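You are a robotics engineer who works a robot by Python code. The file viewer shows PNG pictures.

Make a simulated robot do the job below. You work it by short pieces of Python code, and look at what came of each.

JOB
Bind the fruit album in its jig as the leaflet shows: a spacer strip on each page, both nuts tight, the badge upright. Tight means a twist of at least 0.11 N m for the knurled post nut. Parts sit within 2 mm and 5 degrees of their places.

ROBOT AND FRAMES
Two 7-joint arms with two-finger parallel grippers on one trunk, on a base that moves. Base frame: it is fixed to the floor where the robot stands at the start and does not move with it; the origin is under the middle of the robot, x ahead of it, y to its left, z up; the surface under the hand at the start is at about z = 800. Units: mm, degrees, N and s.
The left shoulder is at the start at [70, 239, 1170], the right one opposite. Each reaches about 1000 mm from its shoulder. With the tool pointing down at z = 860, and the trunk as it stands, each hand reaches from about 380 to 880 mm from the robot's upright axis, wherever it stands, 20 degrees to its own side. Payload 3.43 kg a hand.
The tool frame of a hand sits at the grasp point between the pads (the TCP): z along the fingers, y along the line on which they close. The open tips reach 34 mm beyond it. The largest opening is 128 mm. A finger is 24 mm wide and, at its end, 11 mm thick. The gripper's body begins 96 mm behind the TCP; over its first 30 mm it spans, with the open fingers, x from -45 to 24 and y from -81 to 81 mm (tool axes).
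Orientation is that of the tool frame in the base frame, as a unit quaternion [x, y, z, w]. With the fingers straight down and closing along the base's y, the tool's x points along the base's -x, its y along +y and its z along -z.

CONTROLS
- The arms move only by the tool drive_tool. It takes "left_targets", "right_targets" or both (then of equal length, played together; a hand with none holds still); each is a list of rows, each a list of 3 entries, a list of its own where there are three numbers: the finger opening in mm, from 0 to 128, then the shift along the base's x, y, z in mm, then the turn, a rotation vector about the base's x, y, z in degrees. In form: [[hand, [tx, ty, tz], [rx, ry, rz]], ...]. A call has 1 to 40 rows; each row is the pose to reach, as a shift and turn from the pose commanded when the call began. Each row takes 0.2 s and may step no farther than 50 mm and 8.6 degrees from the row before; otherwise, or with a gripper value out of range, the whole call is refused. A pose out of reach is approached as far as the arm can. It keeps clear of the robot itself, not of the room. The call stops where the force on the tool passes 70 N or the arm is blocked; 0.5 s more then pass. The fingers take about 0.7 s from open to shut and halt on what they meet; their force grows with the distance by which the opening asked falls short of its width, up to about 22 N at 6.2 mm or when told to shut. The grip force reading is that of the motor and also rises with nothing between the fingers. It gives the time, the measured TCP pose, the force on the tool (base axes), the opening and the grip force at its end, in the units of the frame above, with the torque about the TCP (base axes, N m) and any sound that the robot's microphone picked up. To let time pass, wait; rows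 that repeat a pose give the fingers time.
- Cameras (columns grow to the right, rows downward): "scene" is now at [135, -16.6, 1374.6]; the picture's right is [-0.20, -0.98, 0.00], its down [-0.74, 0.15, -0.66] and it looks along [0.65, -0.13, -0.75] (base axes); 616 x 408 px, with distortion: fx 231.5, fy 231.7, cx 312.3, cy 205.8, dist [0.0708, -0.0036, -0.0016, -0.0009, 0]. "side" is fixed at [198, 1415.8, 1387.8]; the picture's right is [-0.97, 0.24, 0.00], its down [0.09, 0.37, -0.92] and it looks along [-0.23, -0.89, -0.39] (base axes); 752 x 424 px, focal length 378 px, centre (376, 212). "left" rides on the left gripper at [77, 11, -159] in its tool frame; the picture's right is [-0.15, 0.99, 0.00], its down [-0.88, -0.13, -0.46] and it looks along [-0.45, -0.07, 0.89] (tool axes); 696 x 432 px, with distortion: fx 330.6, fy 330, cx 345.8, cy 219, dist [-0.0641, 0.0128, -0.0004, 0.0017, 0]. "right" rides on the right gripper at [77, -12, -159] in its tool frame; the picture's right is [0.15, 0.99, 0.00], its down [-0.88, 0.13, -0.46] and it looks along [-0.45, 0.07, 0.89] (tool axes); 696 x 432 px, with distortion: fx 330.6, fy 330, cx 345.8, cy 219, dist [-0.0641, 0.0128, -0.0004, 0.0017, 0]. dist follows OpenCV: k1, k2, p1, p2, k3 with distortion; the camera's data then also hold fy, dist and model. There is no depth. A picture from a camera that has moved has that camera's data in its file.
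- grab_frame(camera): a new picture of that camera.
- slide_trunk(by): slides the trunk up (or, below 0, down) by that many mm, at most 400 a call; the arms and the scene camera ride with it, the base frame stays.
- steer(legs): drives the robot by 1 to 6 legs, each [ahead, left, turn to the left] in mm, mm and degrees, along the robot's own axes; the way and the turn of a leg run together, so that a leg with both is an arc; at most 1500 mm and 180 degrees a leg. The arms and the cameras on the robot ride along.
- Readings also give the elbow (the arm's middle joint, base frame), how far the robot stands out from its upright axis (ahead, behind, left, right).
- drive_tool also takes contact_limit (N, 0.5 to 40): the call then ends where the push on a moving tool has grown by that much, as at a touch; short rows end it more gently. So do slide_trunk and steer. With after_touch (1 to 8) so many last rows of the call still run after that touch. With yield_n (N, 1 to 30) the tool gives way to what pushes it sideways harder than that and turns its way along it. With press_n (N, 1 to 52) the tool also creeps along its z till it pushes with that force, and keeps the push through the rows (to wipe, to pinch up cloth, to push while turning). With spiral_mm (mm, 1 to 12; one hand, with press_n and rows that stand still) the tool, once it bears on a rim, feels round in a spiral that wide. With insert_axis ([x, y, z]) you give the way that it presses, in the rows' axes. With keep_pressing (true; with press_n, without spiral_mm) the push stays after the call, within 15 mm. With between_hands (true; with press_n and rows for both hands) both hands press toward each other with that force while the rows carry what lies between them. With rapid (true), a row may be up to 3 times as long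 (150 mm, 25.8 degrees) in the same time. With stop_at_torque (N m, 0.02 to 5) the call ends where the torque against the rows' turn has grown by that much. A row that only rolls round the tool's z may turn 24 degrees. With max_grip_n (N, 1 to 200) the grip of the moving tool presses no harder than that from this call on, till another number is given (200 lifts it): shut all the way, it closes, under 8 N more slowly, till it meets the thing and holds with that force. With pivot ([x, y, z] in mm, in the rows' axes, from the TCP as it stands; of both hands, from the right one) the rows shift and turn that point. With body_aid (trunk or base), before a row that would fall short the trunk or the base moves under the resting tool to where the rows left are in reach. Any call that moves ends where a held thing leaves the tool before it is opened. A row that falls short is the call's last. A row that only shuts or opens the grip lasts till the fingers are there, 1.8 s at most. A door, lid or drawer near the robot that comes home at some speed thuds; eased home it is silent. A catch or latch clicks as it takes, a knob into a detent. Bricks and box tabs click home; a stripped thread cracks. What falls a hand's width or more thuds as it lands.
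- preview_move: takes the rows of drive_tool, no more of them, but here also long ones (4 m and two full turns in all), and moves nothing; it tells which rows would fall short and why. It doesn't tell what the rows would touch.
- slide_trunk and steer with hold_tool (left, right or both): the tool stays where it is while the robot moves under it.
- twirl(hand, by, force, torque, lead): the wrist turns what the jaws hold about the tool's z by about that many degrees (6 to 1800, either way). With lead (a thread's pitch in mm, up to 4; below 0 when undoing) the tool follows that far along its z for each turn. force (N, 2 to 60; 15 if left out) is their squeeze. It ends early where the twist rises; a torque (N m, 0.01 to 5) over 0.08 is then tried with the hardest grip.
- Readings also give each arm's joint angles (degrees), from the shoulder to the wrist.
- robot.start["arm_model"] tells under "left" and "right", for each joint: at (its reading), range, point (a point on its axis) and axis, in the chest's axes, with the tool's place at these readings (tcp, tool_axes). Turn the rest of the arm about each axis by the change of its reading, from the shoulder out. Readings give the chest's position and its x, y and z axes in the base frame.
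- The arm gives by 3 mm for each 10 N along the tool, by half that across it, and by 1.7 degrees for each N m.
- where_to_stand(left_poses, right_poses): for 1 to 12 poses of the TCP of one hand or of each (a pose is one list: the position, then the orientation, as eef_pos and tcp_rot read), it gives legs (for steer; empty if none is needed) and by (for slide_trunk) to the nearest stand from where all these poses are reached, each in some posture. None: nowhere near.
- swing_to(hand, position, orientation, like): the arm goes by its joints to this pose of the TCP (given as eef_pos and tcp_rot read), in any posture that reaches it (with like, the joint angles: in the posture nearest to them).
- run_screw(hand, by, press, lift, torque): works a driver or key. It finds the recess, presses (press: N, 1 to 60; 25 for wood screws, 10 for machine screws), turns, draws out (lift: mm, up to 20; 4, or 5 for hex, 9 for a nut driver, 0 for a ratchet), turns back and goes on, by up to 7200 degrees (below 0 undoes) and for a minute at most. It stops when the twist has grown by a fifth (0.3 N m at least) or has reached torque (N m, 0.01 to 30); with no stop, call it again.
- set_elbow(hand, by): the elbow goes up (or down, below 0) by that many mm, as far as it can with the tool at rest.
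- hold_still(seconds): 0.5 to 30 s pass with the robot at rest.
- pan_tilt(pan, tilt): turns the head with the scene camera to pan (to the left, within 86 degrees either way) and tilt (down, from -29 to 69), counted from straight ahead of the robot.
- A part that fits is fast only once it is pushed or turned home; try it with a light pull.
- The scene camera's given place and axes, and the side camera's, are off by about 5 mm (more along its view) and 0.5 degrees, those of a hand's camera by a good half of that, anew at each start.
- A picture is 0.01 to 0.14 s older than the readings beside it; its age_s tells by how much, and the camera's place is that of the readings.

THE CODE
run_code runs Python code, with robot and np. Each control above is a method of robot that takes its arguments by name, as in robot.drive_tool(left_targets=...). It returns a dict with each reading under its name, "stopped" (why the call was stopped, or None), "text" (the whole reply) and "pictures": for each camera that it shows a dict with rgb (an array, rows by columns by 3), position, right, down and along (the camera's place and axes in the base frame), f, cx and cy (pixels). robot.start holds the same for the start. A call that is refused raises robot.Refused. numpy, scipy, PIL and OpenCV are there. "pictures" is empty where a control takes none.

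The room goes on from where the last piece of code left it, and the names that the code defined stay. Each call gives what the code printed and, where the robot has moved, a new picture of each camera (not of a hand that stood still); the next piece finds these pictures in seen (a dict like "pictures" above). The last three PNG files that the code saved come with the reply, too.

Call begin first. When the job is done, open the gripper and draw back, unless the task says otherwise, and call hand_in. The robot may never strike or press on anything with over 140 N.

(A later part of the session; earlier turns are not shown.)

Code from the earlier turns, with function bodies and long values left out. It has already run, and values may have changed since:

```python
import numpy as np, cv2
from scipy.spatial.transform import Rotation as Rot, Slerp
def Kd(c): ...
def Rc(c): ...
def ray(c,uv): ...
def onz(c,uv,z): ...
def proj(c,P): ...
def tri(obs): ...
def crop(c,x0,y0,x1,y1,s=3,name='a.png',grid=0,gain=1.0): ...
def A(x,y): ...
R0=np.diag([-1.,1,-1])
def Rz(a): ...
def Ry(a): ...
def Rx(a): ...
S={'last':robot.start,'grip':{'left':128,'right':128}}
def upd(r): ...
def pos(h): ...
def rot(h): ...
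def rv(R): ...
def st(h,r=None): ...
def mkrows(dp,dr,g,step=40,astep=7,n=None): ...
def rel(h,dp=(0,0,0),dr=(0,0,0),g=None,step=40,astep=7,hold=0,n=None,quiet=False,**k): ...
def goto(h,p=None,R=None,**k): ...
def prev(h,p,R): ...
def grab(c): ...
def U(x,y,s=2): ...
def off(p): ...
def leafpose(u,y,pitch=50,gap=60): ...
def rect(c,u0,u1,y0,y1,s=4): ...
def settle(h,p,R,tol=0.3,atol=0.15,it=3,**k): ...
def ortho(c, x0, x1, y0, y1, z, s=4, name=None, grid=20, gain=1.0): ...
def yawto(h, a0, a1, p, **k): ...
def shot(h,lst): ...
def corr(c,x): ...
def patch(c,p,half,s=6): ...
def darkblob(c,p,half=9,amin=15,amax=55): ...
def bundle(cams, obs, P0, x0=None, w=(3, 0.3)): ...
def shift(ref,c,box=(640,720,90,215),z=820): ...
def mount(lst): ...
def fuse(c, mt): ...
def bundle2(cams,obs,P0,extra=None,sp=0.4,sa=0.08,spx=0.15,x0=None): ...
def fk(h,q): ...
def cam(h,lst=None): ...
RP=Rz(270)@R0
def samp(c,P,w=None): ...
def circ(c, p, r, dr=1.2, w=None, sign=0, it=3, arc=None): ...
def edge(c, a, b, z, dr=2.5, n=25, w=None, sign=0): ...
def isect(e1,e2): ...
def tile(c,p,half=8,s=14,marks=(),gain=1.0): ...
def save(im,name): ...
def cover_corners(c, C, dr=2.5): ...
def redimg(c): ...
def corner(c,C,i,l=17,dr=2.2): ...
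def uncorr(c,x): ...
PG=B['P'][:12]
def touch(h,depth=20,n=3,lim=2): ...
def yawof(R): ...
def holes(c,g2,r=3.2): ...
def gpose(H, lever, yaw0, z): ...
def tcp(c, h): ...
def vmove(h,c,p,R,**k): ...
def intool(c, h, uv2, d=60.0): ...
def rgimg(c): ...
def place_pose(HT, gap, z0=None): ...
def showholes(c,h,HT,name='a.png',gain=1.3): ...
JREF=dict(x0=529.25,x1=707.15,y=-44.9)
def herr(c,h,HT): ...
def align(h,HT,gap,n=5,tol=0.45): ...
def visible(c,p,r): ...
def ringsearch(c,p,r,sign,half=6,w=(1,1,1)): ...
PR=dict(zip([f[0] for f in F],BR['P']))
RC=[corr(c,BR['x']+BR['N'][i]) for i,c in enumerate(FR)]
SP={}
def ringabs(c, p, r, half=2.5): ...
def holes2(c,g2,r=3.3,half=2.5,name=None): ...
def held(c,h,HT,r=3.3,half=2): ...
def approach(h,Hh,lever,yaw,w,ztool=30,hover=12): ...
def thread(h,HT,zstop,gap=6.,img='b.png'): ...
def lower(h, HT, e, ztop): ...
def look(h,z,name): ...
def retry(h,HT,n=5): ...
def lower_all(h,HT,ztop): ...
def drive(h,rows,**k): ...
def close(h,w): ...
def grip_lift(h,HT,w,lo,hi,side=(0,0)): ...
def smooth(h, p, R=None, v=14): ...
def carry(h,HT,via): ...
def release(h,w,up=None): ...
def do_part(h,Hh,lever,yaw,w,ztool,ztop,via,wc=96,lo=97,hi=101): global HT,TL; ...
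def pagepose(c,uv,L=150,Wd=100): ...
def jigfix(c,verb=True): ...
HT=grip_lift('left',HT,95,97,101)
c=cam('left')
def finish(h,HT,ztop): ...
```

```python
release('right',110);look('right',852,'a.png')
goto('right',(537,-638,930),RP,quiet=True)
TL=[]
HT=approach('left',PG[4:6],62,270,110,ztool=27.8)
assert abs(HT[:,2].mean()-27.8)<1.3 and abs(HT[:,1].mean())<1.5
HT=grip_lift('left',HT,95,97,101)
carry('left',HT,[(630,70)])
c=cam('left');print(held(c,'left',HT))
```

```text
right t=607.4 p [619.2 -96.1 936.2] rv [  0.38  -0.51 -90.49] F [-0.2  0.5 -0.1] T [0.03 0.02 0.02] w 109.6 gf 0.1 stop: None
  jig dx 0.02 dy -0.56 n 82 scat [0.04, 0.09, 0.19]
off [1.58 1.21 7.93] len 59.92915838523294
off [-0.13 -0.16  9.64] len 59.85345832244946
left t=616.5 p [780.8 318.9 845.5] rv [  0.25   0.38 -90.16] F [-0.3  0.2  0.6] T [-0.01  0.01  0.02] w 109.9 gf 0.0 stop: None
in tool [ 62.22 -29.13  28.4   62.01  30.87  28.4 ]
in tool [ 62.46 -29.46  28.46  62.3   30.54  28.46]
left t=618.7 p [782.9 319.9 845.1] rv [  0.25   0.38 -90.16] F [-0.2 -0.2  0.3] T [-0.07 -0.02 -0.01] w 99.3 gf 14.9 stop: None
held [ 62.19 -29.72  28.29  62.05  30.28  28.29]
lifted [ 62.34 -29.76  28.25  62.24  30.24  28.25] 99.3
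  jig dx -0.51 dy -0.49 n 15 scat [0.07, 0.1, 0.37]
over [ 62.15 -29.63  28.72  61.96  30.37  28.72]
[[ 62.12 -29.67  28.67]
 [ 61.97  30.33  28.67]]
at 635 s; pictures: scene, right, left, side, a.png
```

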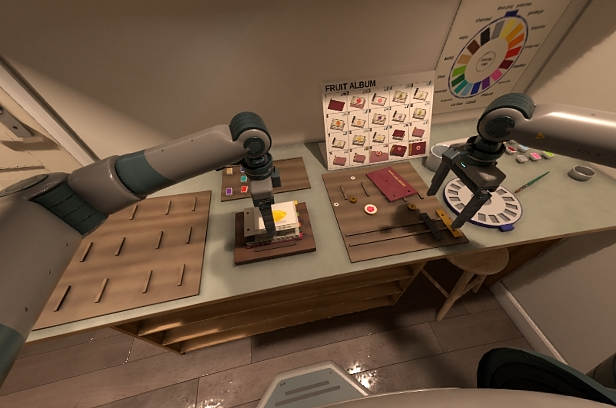

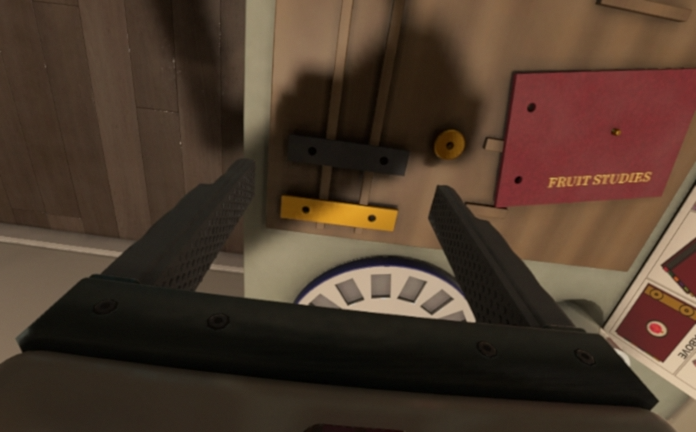

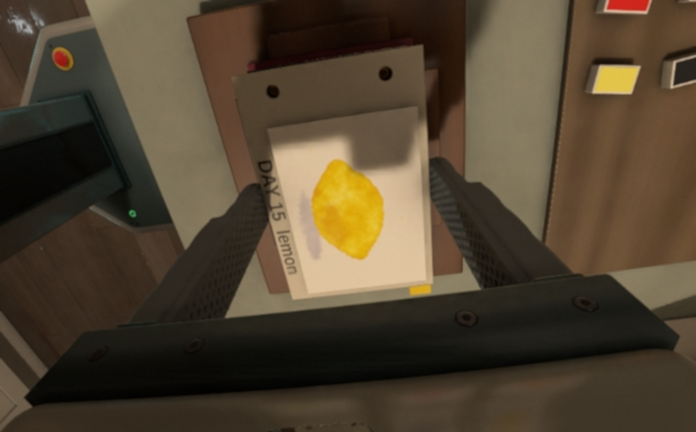

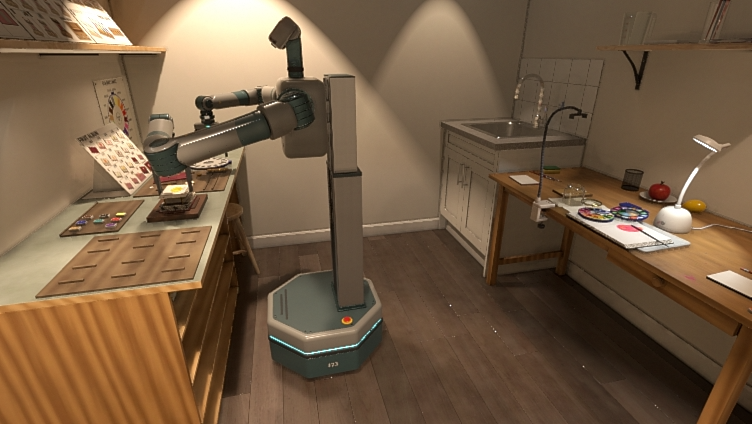

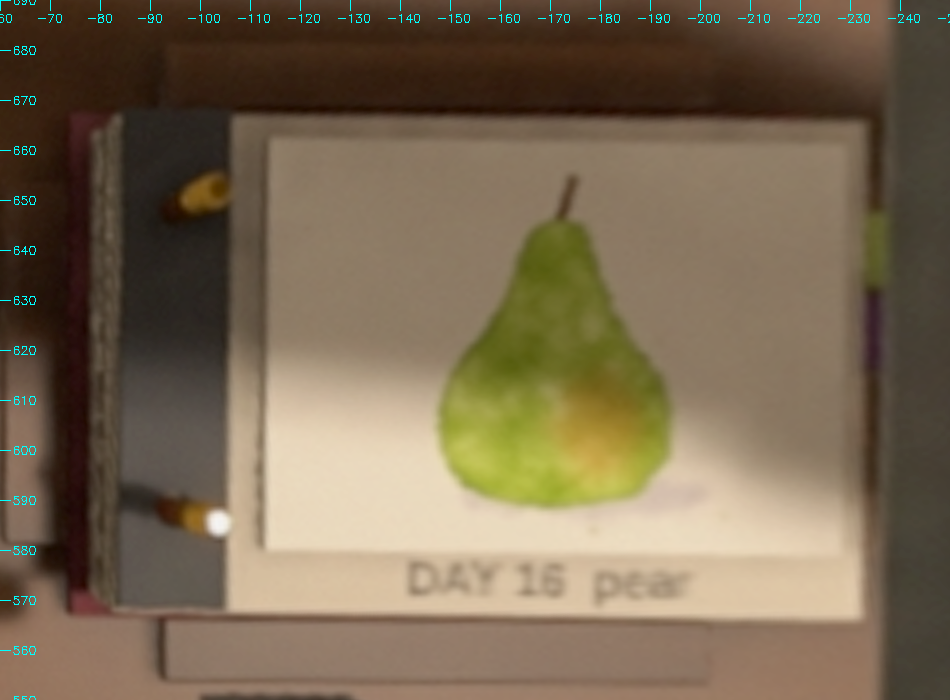

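```python
z=finish('left',HT,855.5)
```

```text
jig dx -0.55 dy 0.40 n 13 scat [0.06, 0.16, 0.13]
err [-0.12  0.37  6.99 -0.1   0.62  6.91]
  jig dx -0.68 dy 0.29 n 12 scat [0.07, 0.05, 0.21]
err [ 0.46 -0.31  6.41  0.47 -0.65  6.24]
  jig dx 0.34 dy 0.00 n 14 scat [0.06, 0.11, 0.17]
err [0.31 0.9  6.05 0.32 1.05 5.85]
  jig dx -0.60 dy -0.44 n 11 scat [0.08, 0.12, 0.24]
err [-0.51  0.49  5.83 -0.49  0.62  5.56]
  jig dx -0.61 dy -0.62 n 11 scat [0.06, 0.11, 0.18]
err [-0.51  0.67  5.73 -0.5   0.79  5.46]
  jig dx -0.12 dy 0.00 n 9 scat [0.09, 0.12]
err [-0.56 -0.48  5.94 -0.54 -0.36  5.73]
left t=639.9 p [ 616.9 -159.7  905.3] rv [ -0.     0.38 -90.  ] F [ 1.1 -0.6  0.6] T [ 0.   -0.03  0.03] w 99.3 gf 14.3 stop: stopped in row 7 (left hand): the force on the tool changed by as much as was asked; the commanded pose now lies on the row's line, as far along as the tool got
  jig dx -0.87 dy 0.00 n 6 scat [0.07, 0.07]
after [ 0.26 -1.14  0.52  0.28 -1.    0.31]
retry [ 0.22 -1.14  0.52  0.24 -1.    0.31]
  now [0.57 0.19 0.81 0.59 0.33 0.6 ]
left t=642.0 p [ 617.8 -156.9  903.9] rv [ -0.13   0.25 -89.84] F [ 0.  -0.5 -0.4] T [ 0.   -0.03  0.01] w 99.3 gf 14.5 stop: stopped in row 4 (left hand): the force on the tool changed by as much as was asked; the commanded pose now lies on the row's line, as far along as the tool got
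retry [ 0.73  1.15 -0.62  0.75  1.38 -0.87]
  now [ 0.5  -0.95  0.22  0.52 -0.8   0.03]
left t=644.9 p [ 616.3 -158.2  898. ] rv [ -0.     0.38 -90.  ] F [-0.4 -0.5  0.1] T [-0.01 -0.02 -0.02] w 99.3 gf 13.7 stop: None
after [-0.79  0.18 -6.73 -0.77  0.32 -6.93]
left t=647.1 p [ 617.4 -157.9  893.4] rv [ -0.13   0.25 -90.  ] F [-0.2  0.7 -1. ] T [-0.02  0.01  0.04] w 99.3 gf 14.9 stop: stopped in row 5 (left hand): the force on the tool changed by as much as was asked; the commanded pose now lies on the row's line, as far along as the tool got
  jig dx -0.43 dy 0.00 n 4 scat [0.05, 0.09]
down [  0.18  -0.44 -11.54   0.2   -0.32 -11.77] top at 864.8304654954353 want 855.5
left t=648.7 p [ 616.9 -158.6  891.6] rv [ -0.     0.38 -90.  ] F [-0.2 -0.3 -0.6] T [-0.01  0.01 -0.01] w 99.3 gf 15.0 stop: stopped in row 4 (left hand): the force on the tool changed by as much as was asked; the commanded pose now lies on the row's line, as far along as the tool got
  jig dx -0.10 dy 0.00 n 5 scat [0.06, 0.1]
down [  0.18   0.11 -12.58   0.2    0.28 -12.79] top at 863.7993184053757 want 855.5
left t=650.7 p [ 617.8 -159.1  883. ] rv [ -0.25  -0.   -90.08] F [ 0.4 -0.5 -0.4] T [-0.03 -0.03  0.  ] w 99.3 gf 14.0 stop: stopped in row 6 (left hand): the force on the tool changed by as much as was asked; the commanded pose now lies on the row's line, as far along as the tool got
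  jig dx 0.11 dy 0.00 n 0 scat [0.06, 0.09]
down [  0.12  -0.64 -21.89   0.14  -0.52 -22.02] top at 854.5272391775845 want 855.5
at 651 s; pictures: scene, left, side, b.png
```

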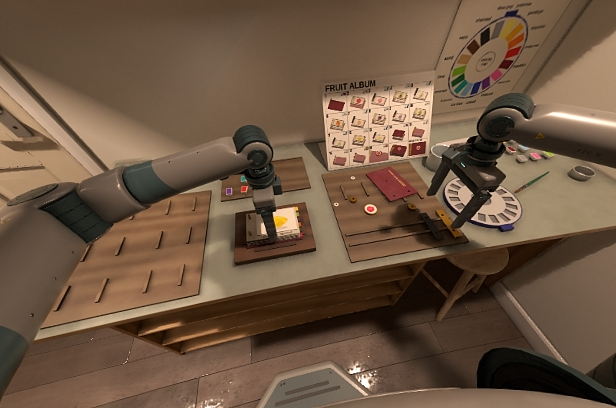

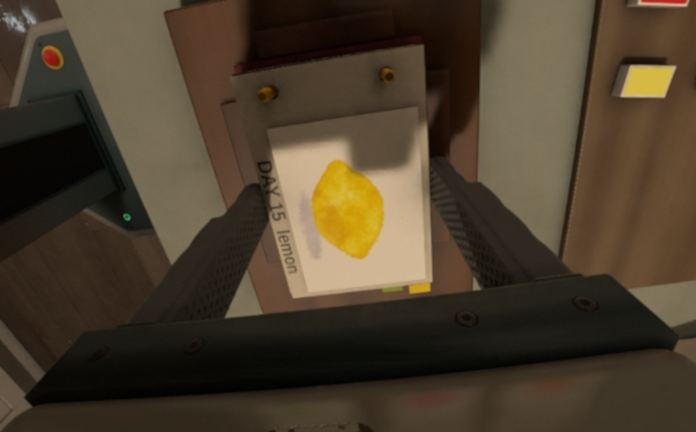

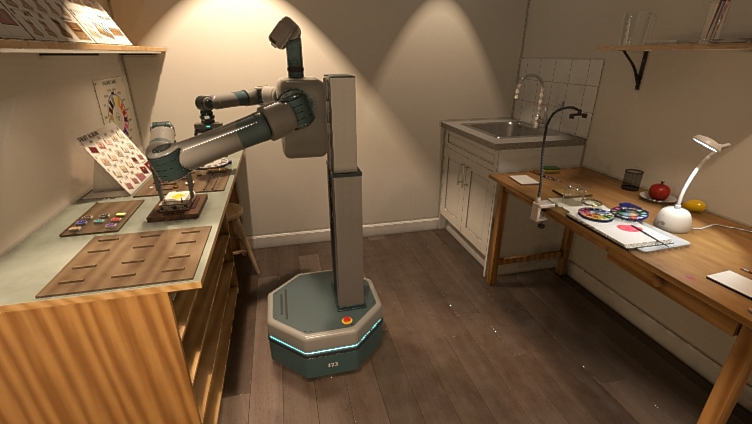

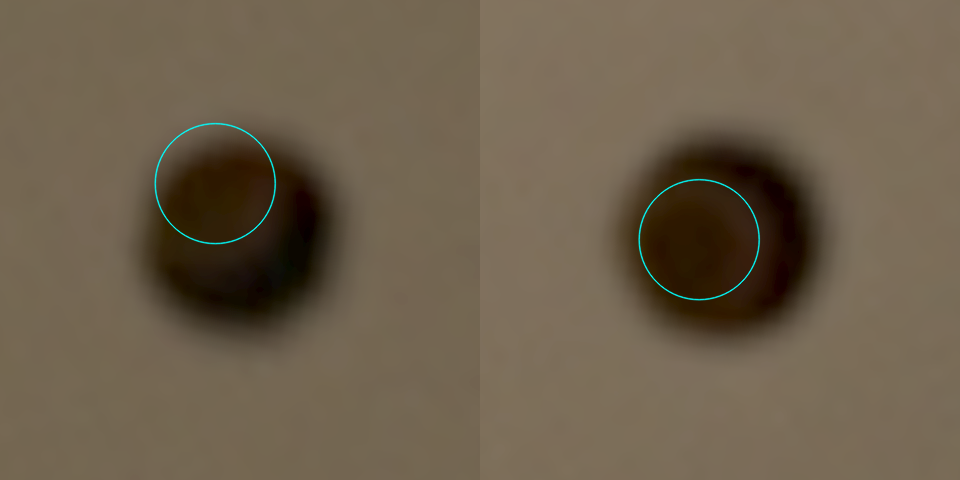

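```python
release('left',110);look('left',854.5,'a.png')
goto('left',(620,250,950),RP,quiet=True)
z=do_part('right',np.array(SP[5]),0,-90,112,28.8,858.5,[(590,-320)])
```

```text
left t=653.5 p [ 617.8 -158.   934.9] rv [ -0.13   0.13 -90.08] F [ 0.1 -0.2  0.7] T [0.   0.03 0.  ] w 110.2 gf 0.1 stop: None
  jig dx 0.52 dy 0.76 n 19 scat [0.08, 0.15, 0.37]
off [1.04 0.62 7.09] len 59.92905279665825
off [-0.83 -1.1  10.21] len 60.121650795253096
right t=661.0 p [ 537.3 -637.3  845.7] rv [ -0.64  -0.13 -89.92] F [-1.  -0.4 -0.2] T [-0.01  0.02  0.05] w 111.7 gf 0.1 stop: None
in tool [ -0.39  30.04  27.87  -0.01 -29.96  27.87]
in tool [ -0.85  30.29  28.85  -0.32 -29.71  28.85]
right t=663.2 p [ 535.6 -638.   846.9] rv [ -0.51  -0.13 -89.92] F [ 0.4  0.4 -0.1] T [ 0.   -0.03  0.03] w 100.0 gf 12.1 stop: None
held [ -0.4   29.75  28.42   0.01 -30.25  28.42]
lifted [  0.43  29.72  28.09   0.14 -30.27  28.09] 100.0
  jig dx -0.87 dy 0.04 n 82 scat [0.06, 0.11, 0.21]
over [ -0.27  29.62  29.42   0.02 -30.38  29.42]
  jig dx -1.91 dy -0.97 n 82 scat [0.06, 0.07, 0.19]
err [-0.26  0.53  7.05 -0.24  0.88  7.16]
  jig dx -1.91 dy 0.46 n 82 scat [0.06, 0.07, 0.11]
err [ 0.54 -0.53  5.89  0.55 -0.72  5.92]
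  jig dx -1.88 dy 0.55 n 82 scat [0.06, 0.08, 0.16]
err [ 0.41 -0.54  5.85  0.43 -0.72  5.87]
  jig dx -1.42 dy 0.40 n 82 scat [0.04, 0.1, 0.17]
err [-0.8  -0.32  5.18 -0.78 -0.49  5.28]
  jig dx -1.64 dy 0.41 n 82 scat [0.05, 0.09, 0.14]
err [0.31 0.84 6.56 0.33 0.69 6.58]
  jig dx -1.62 dy 0.38 n 82 scat [0.04, 0.07, 0.18]
err [0.31 0.77 6.61 0.33 0.63 6.64]
right t=685.3 p [617.8 -95.  898.1] rv [  0.13  -0.   -90.  ] F [-0.8  0.6  0.4] T [0.01 0.01 0.  ] w 100.0 gf 12.3 stop: None
  jig dx -0.74 dy 0.73 n 82 scat [0.05, 0.09, 0.12]
after [-0.51  0.35 -7.32 -0.49  0.16 -7.24]
right t=686.4 p [616.3 -94.9 895.6] rv [ -0.     0.13 -90.  ] F [ 0.5 -0.7  0.7] T [ 0.02  0.   -0.01] w 100.0 gf 12.3 stop: stopped in row 3 (right hand): the force on the tool changed by as much as was asked; the commanded pose now lies on the row's line, as far along as the tool got
  jig dx -1.49 dy 0.71 n 82 scat [0.05, 0.09, 0.09]
down [-0.89 -0.4  -9.82 -0.87 -0.6  -9.85] top at 866.6456151781529 want 858.5
right t=688.8 p [617.6 -94.4 887.9] rv [  0.13  -0.   -90.  ] F [-0.9 -0.4  0.8] T [-0.01 -0.06 -0.01] w 100.0 gf 11.9 stop: stopped in row 6 (right hand): the force on the tool changed by as much as was asked; the commanded pose now lies on the row's line, as far along as the tool got
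  jig dx -0.92 dy -0.05 n 82 scat [0.07, 0.07, 0.14]
down [  0.12   0.73 -16.78   0.14   0.58 -16.6 ] top at 859.7893024990531 want 858.5
at 689 s; pictures: scene, right, left, side, a.png, b.png
```

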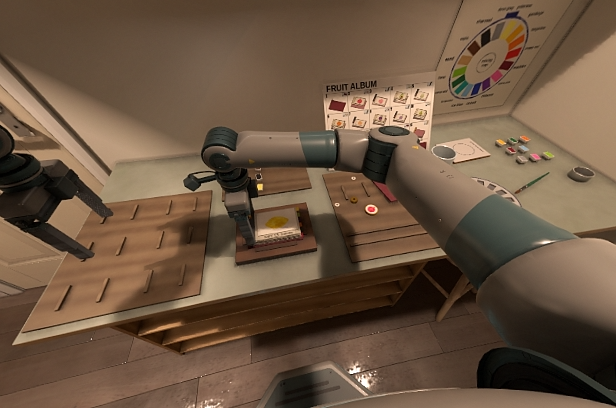

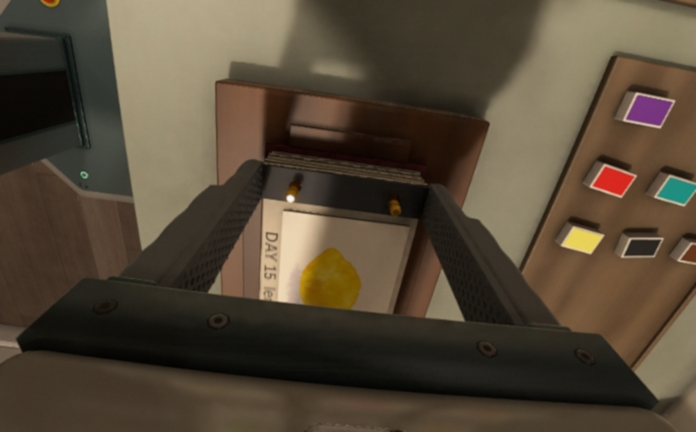

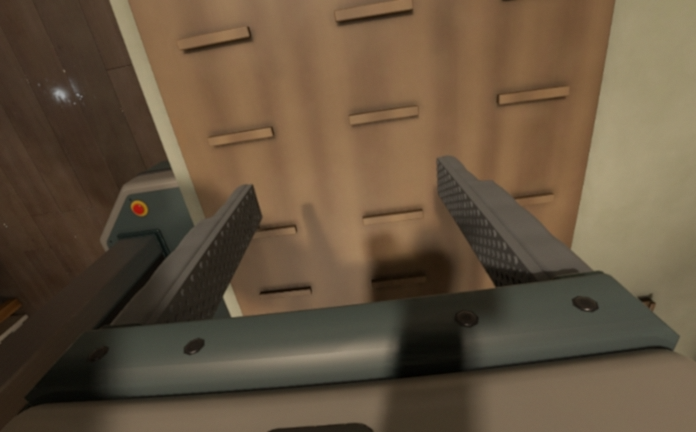

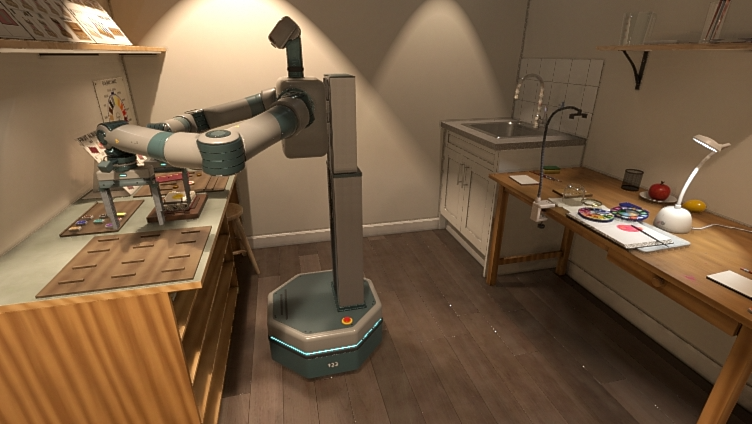

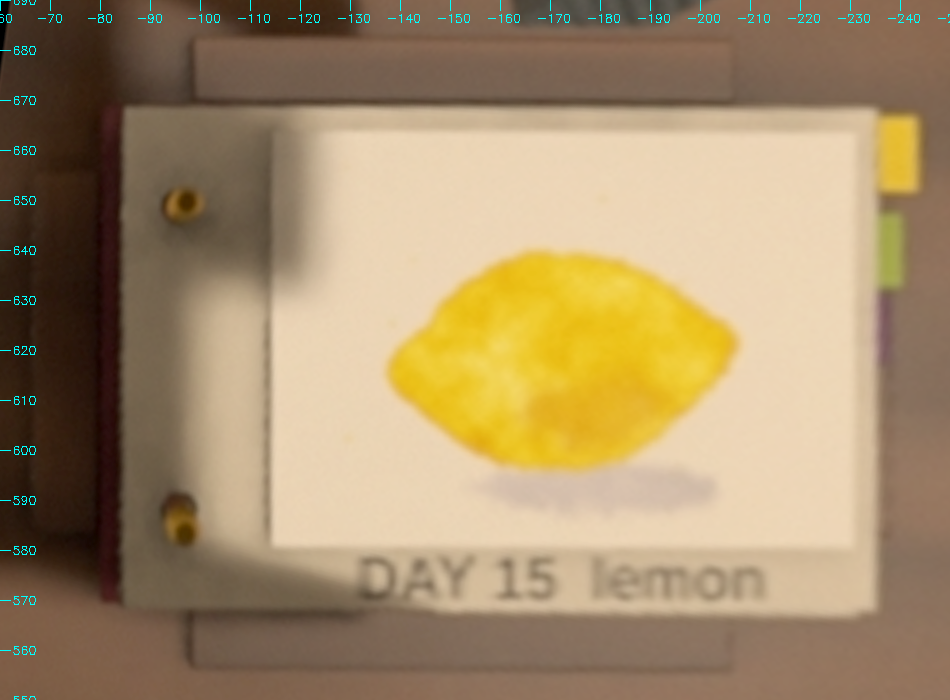

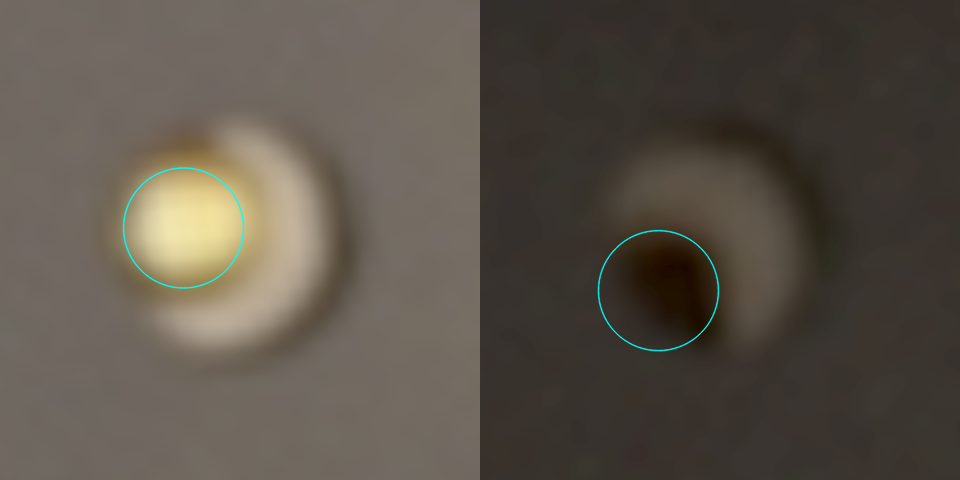

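```python
release('right',112);look('right',856.5,'a.png')
RJ=Rz(-90.3)@R0
goto('right',(617,-190,925),RJ,hold=2)
for zt in (896,867,867,867):
    c=jigfix(cam('right'));p0,Rt=tcp(c,'right');e=p0-[617.6,-190,zt];print(p0)
    if zt==867 and abs(e[0])<.4 and abs(e[2])<1: break
    r=vmove('right',c,[617.6,-190,zt],RJ,step=4,hold=2,contact_limit=3)
    assert not r['stopped']
c=jigfix(cam('right'));print(tcp(c,'right')[0])
```

```text
right t=691.8 p [617.8 -95.4 935.1] rv [  0.13  -0.   -90.  ] F [-0.2 -0.5 -0.2] T [ 0.01 -0.01 -0.01] w 111.7 gf 0.0 stop: None
  jig dx -0.93 dy -0.10 n 82 scat [0.08, 0.12, 0.19]
right t=693.1 p [ 615.7 -186.5  922.6] rv [  0.13  -0.   -90.  ] F [ 0.  -1.1  0.5] T [ 0.03 -0.04  0.01] w 111.7 gf 0.0 stop: None
  jig dx -1.71 dy 0.00 n 0 scat [0.1, 0.14]
[ 617.54 -186.69  923.04]
right t=695.1 p [ 617.5 -191.8  897.3] rv [ -0.    -0.13 -90.49] F [0.5 0.3 0.6] T [ 0.   -0.03  0.01] w 111.7 gf 0.2 stop: None
  jig dx -0.48 dy 0.00 n 0 scat [0.04, 0.09]
[ 617.74 -191.64  896.89]
right t=697.3 p [ 616.7 -191.6  867.5] rv [ -0.    -0.13 -90.49] F [-0.6 -0.1  0. ] T [-0.02 -0.02  0.01] w 111.7 gf 0.1 stop: None
  jig dx -0.48 dy 0.00 n 0 scat [0.06, 0.09]
[ 617.02 -191.78  867.21]
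right t=698.1 p [ 616.9 -190.1  866.4] rv [ -0.13  -0.13 -90.  ] F [-1.1  0.2  0.2] T [ 0.01 -0.02  0.01] w 111.7 gf 0.1 stop: None
  jig dx -1.73 dy 0.00 n 0 scat [0.08, 0.08]
[ 618.37 -190.3   865.88]
right t=698.9 p [ 617.9 -189.2  867.3] rv [  0.13   0.25 -90.49] F [-0.6  0.4 -0.2] T [ 0.    0.02 -0.01] w 111.7 gf 0.2 stop: None
  jig dx -0.76 dy 0.00 n 0 scat [0.08, 0.09]
[ 618.4  -188.72  867.32]
at 699 s; pictures: scene, right, side, a.png
```

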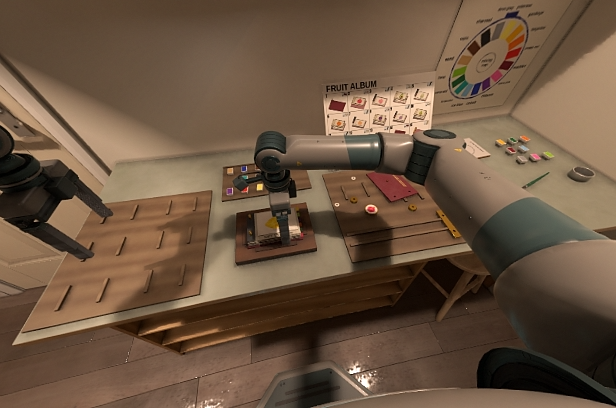

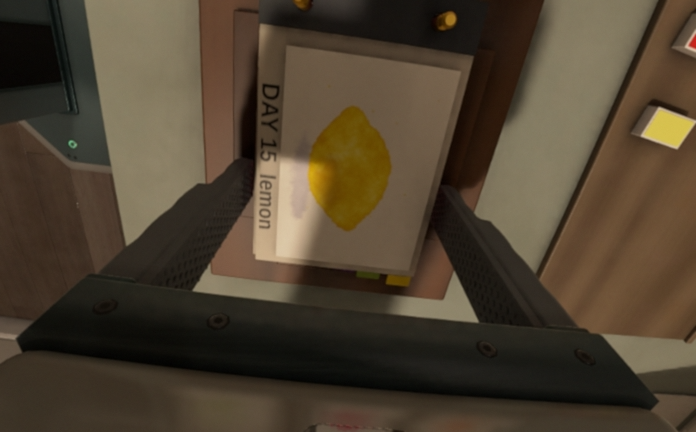

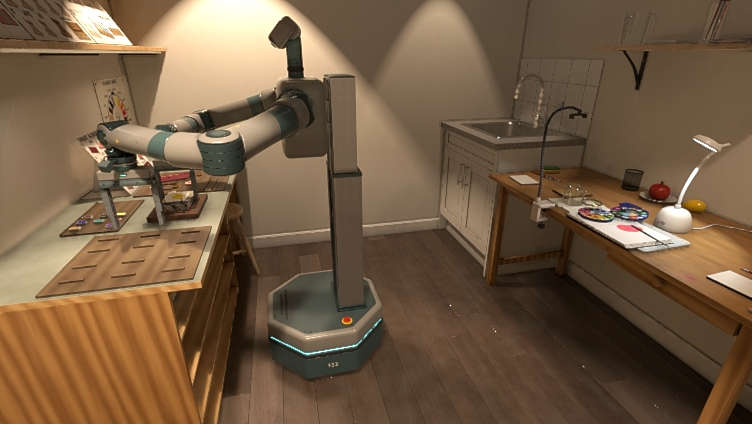

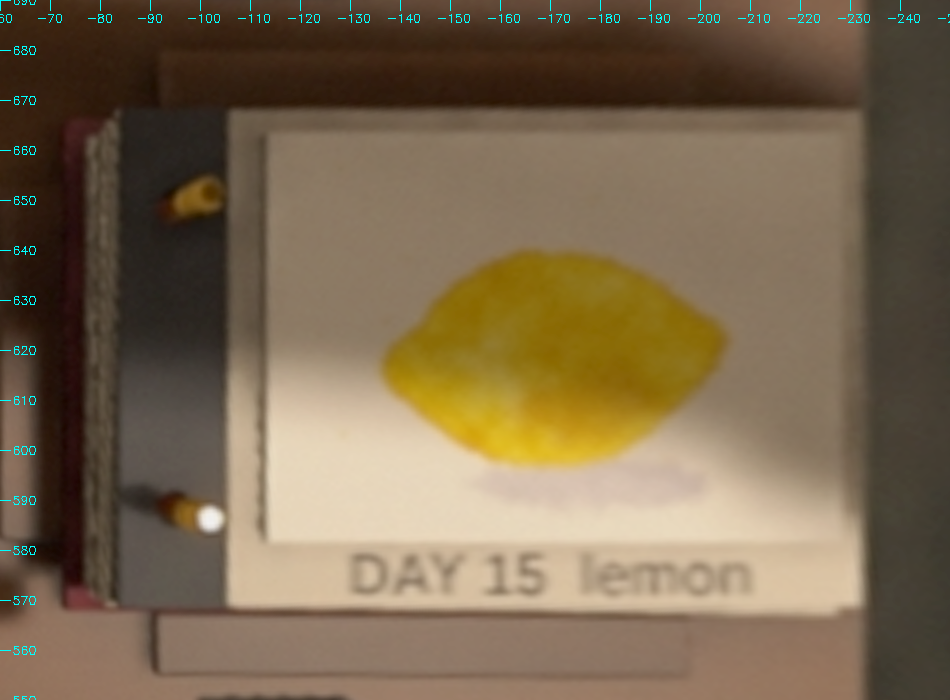

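```python
for k in range(4):
    c=jigfix(cam('right'),False);p0,Rt=tcp(c,'right');print(p0)
    if abs(p0[0]-617.7)<.35: break
    rel('right',((617.7-p0[0])*.8,0,0),hold=2,quiet=True)
drive('right',[[g,[0,0,0],[0,0,0]] for g in (108,105,101.5,98,98,98)]);st('right')
c=jigfix(cam('right'));print(tcp(c,'right')[0])
rel('right',(0,0,0),g=110,hold=3)
rel('right',(0,0,65),step=8,hold=1)
c=look('right',854.5,'a.png')
goto('right',(640,-400,960),RP,quiet=True)
yawto('right',-90,10.5,(745,-597,930));goto('right',(745,-597,900),Rz(10.5)@R0,g=128,hold=2)
print(S['last']['right_joint angles'])
cc=cam('right');ortho(cc,630,850,-700,-500,821,5,'b.png',10,1.3);
```

```text
[ 618.38 -188.72  867.32]
[ 618.2  -189.39  868.16]
[ 616.8  -189.78  869.07]
[ 617.42 -188.58  868.43]
right t=702.5 p [ 616.7 -188.4  867.5] rv [ -0.     0.25 -90.49] F [ 1.  -0.3  0.1] T [ 0.06 -0.04  0.01] w 99.8 gf 6.3 stop: None
  jig dx -1.07 dy 0.00 n 0 scat [0.07, 0.07]
[ 617.11 -188.31  866.78]
right t=703.7 p [ 616.5 -188.3  867.6] rv [ -0.     0.25 -90.65] F [0.2 0.4 0.3] T [-0.03  0.03  0.  ] w 109.7 gf 0.0 stop: None
right t=706.0 p [ 617.7 -188.3  933.2] rv [  0.13   0.25 -90.65] F [-0.3 -0.5 -0.5] T [-0.02 -0.01  0.02] w 109.7 gf 0.0 stop: None
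  jig dx -0.74 dy 0.00 n 0 scat [0.09, 0.16]
right t=711.8 p [ 746.3 -596.8  899. ] rv [-0.23  0.   10.78] F [-0.4 -0.3 -0.1] T [-0.01  0.03  0.02] w 128.0 gf 0.1 stop: None
[78.4, 48.5, -80.8, 77.1, -97.9, 88.6, -163.1]
at 712 s; pictures: scene, right, side, a.png, b.png
```

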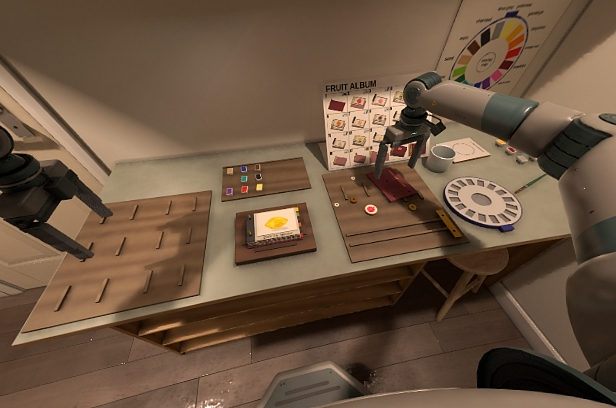

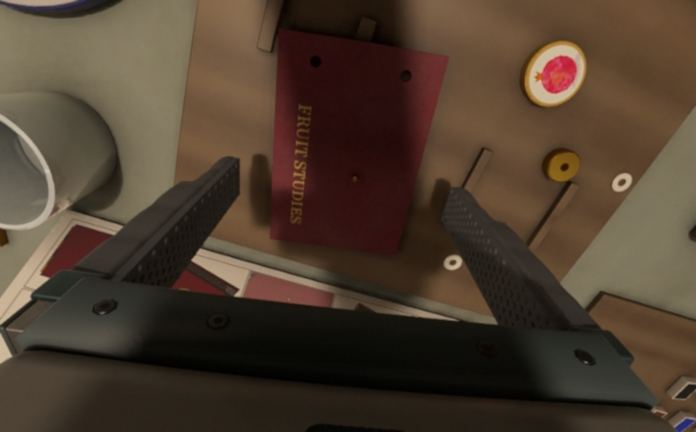

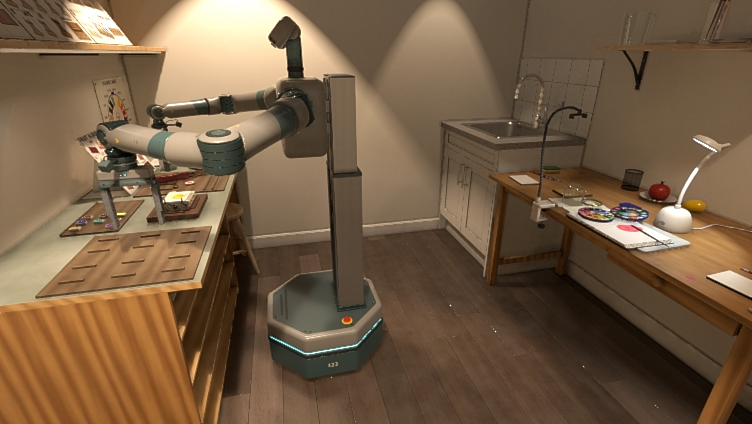

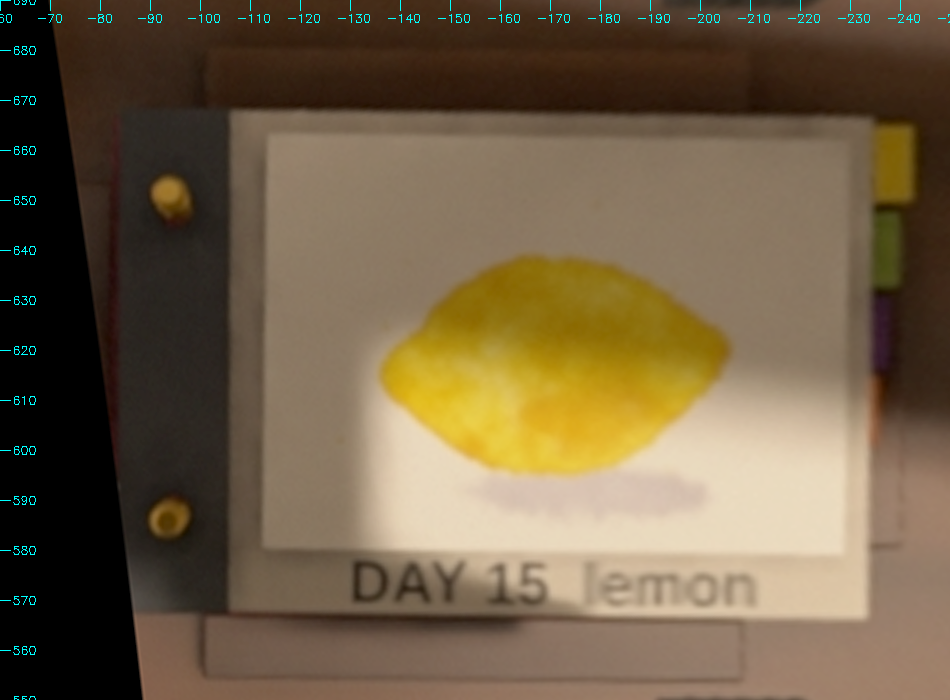

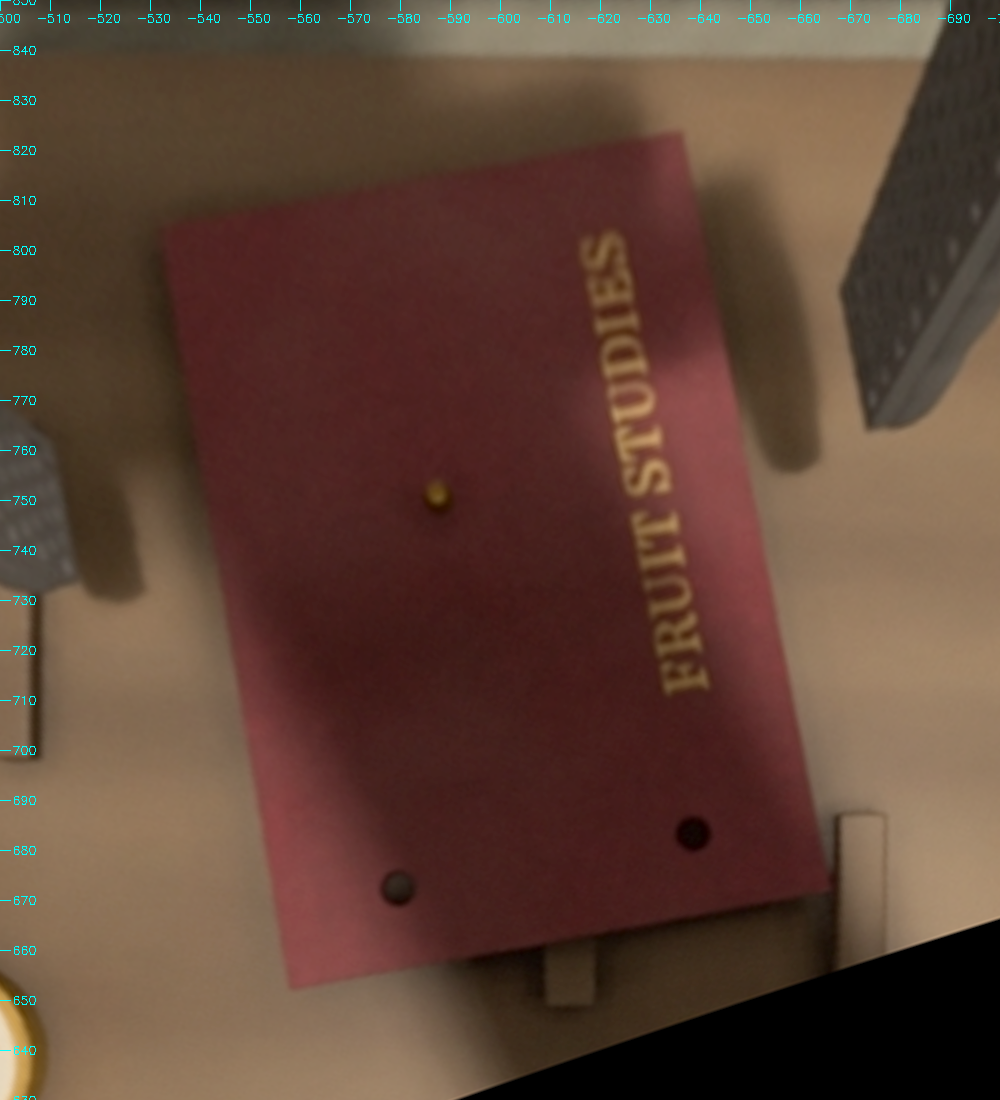

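```python
C1=np.array([[652.3,-558,821],[671.9,-666,821],[823.8,-636.6,821],[805.2,-532.3,821]])
CC=C1.copy();CC[2]=onz(cc,proj(cc,C1[2]),813);CC[3]=onz(cc,proj(cc,C1[3]),813)
def corner3(c,C,i,l=25):
    a,b,d=C[i],C[(i+1)%4],C[i-1]; t1=(b-a)/np.linalg.norm(b-a);t0=(a-d)/np.linalg.norm(a-d)
    e1=edge(c,a+t1*2.5,a+t1*l,a[2],2.5,15,w=(1,0,0),sign=1);e0=edge(c,a-t0*l,a-t0*2.5,a[2],2.5,15,w=(1,0,0),sign=1)
    return np.r_[isect(e0,e1),a[2]],max(e0[2],e1[2])
views=RC+[cc];tl=[]
for i in range(4):
    ob=[]
    for c in views:
        if visible(c,CC[i],14):
            q,s_=corner3(redimg(c),CC,i)
            if s_<.2 and np.linalg.norm(q-CC[i])<3: ob.append((c,proj(c,q)))
    p,res=tri(ob);print(i,len(ob),p,np.abs(res).max());CC[i]=p
print([np.linalg.norm(CC[i]-CC[i-1]) for i in range(4)])
n=np.linalg.svd(CC-CC.mean(0))[2][2];n*=np.sign(n[2]);print(n,np.degrees(np.arccos(n[2])),(CC-CC.mean(0))@n)
st_=onz(cc,proj(cc,np.array([751,-587.5,821.])),821)
save(np.hstack([crop(c,int(proj(c,st_)[0])-14,int(proj(c,st_)[1])-14,int(proj(c,st_)[0])+14,int(proj(c,st_)[1])+14,10,None,gain=1.4) for c in [RC[0],RC[5],RC[6],RC[12],RC[13]]]),'a.png')
```

```text
0 7 [ 651.51 -556.97  822.19] 2.3
1 2 [ 671.56 -666.62  819.61] 0.2
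2 2 [ 829.09 -636.61  812.93] 0.4
3 8 [ 809.96 -527.92  811.59] 0.8
[np.float64(161.43463346183643), np.float64(111.49021161290774), np.float64(160.50986029233783), np.float64(110.37249982550348)]
[0.05 0.   1.  ] 3.097735230327239 [ 0.96 -0.96  0.97 -0.97]
at 712 s; pictures: a.png
```

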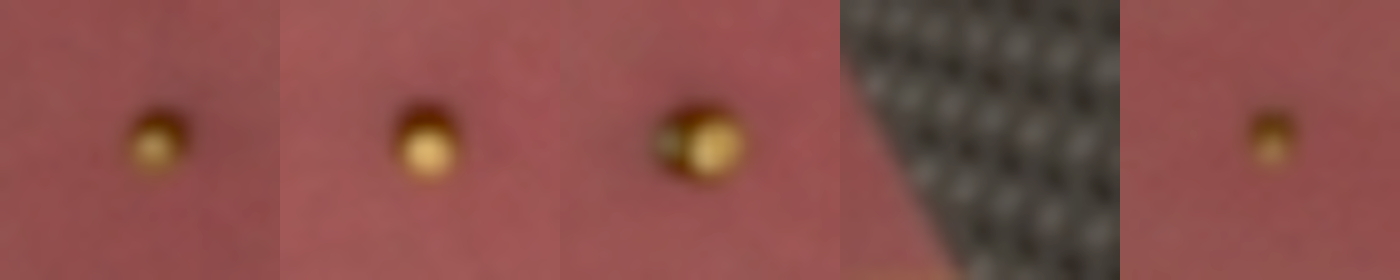

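```python
Hc=np.array([PR['c1'],PR['c2']])
def cpose(H,ztool,lever=64,tilt=3.3):
    p,R=gpose(H,lever,10.5,0)
    R=Rot.from_rotvec(R[:,1]*tilt,degrees=True).as_matrix()@R
    return H.mean(0)-R@[lever,0,ztool],R
p,R=cpose(Hc,50);print(p,R[:,0],R[:,2])
assert R[2,0]>0
TL=[]
goto('right',p,R,g=124,hold=2)
c=cam('right');H=holes2(c,Hc);p,R=cpose(H,38);vmove('right',c,p,R,step=4,hold=2)
c=cam('right');H=holes2(c,Hc);p,R=cpose(H,28.3);vmove('right',c,p,R,step=2,hold=2,contact_limit=3)
for k in range(3):
    c=cam('right');H=holes2(c,Hc);HT=intool(c,'right',proj(c,H));print('in tool',HT.ravel())
    e=HT.mean(0)-[64,0,28.3]
    if (abs(e[0])<1.5 and abs(e[1])<.8 and abs(e[2])<.7) or k==2 or S['last']['stopped']: break
    rel('right',rot('right')@e*.9,hold=2,contact_limit=3)
p0,Rt=tcp(c,'right');print((CC-p0)@Rt)
save(np.hstack(TL),'a.png')
```

```text
[ 743.31 -596.65  867.17] [-0.98 -0.18  0.06] [-0.06 -0.01 -1.  ]
right t=712.6 p [ 740.9 -597.6  867.5] rv [-0.46  2.98 10.21] F [ 0.  -0.9  0.1] T [-0.02  0.03  0.01] w 123.8 gf 0.1 stop: None
right t=713.9 p [ 745.1 -596.3  856.7] rv [-0.34  3.56 10.79] F [ 0.  -0.4  0.7] T [ 0.    0.   -0.03] w 123.8 gf 0.1 stop: None
right t=715.7 p [ 743.1 -596.4  845.6] rv [ 0.11  3.33 10.21] F [-0.2  0.  -0.6] T [-0.03 -0.01 -0.04] w 123.8 gf 0.0 stop: None
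in tool [ 64.32  28.88  28.89  64.04 -31.12  28.89]
right t=716.7 p [ 744.1 -597.6  845.6] rv [ 0.23  3.44 10.21] F [ 0.4 -0.2  0.7] T [-0.03 -0.01  0.01] w 123.8 gf 0.0 stop: None
in tool [ 64.74  30.2   29.05  64.44 -29.8   29.05]
right t=717.5 p [ 742.9 -597.2  846.1] rv [ 0.    3.33 10.32] F [-0.1  0.6  0.7] T [ 0.02  0.02 -0.03] w 123.8 gf 0.0 stop: None
in tool [ 63.98  29.51  29.11  63.74 -30.49  29.11]
[[ 80.8   55.54  28.33]
 [ 80.53 -55.94  30.25]
 [-79.95 -54.56  27.76]
 [-80.63  55.79  29.71]]
at 718 s; pictures: scene, right, side, a.png
```

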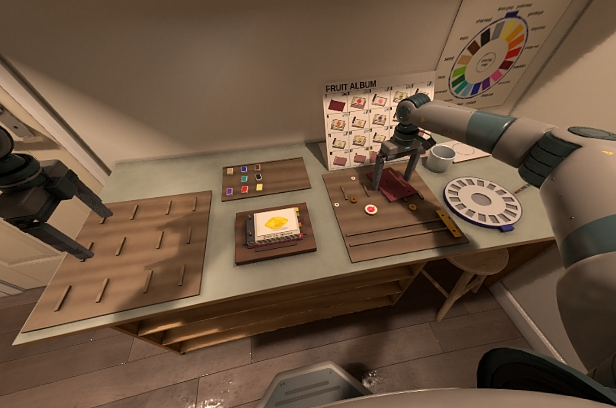

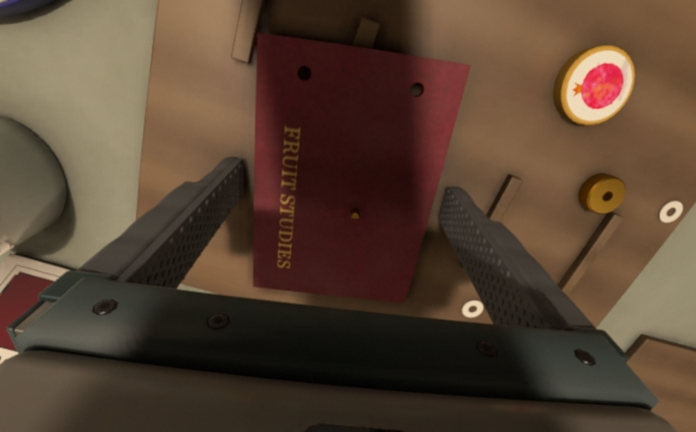

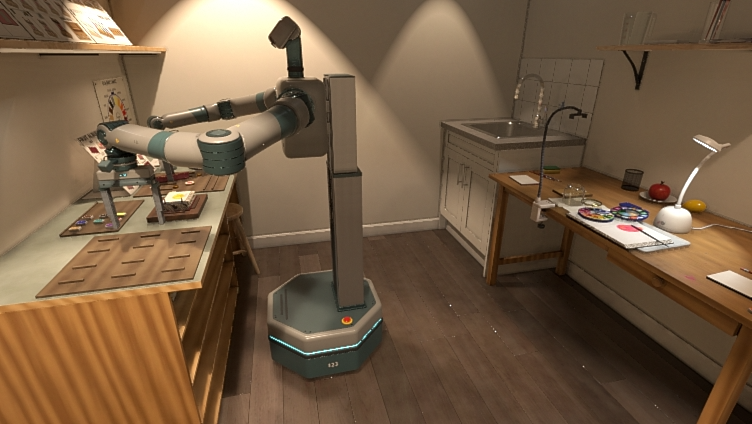

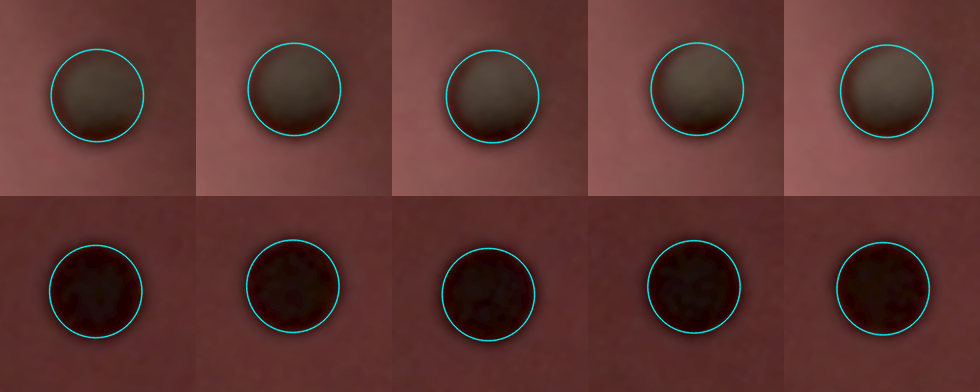

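```python
rel('right',(0,0,-1.3),step=1,hold=2,contact_limit=3)
TL=[]
HT=grip_lift('right',HT,105,107,112)
rel('right',(0,0,10),step=4,quiet=True)
smooth('right',[690,-520,pos('right')[2]],Rz(-40)@R0,18)
smooth('right',[625,-400,pos('right')[2]],RP,18)
c=cam('right');print(held(c,'right',HT));st('right')
save(np.hstack(TL),'a.png')
```

```text
right t=718.5 p [ 744.  -597.   842.9] rv [ 0.    3.33 10.32] F [ 0.2  0.1 -0.1] T [ 0.   -0.02  0.03] w 123.8 gf 0.0 stop: None
right t=720.9 p [ 741.3 -596.1  844.5] rv [ 0.11  3.21 10.21] F [0.5 0.  0.7] T [ 0.06 -0.06 -0.05] w 109.5 gf 13.4 stop: None
held [ 63.96  29.44  26.91  63.72 -30.56  26.91]
lifted [ 64.02  29.43  26.6   63.75 -30.57  26.6 ] 109.5
[[ 64.04  29.39  26.38]
 [ 63.8  -30.61  26.38]]
right t=730.8 p [ 625.5 -402.4  872.4] rv [  0.13   0.25 -90.  ] F [-1.   0.2 -1. ] T [-0.03 -0.05  0.02] w 109.5 gf 12.4 stop: None
at 731 s; pictures: scene, right, side, a.png
```

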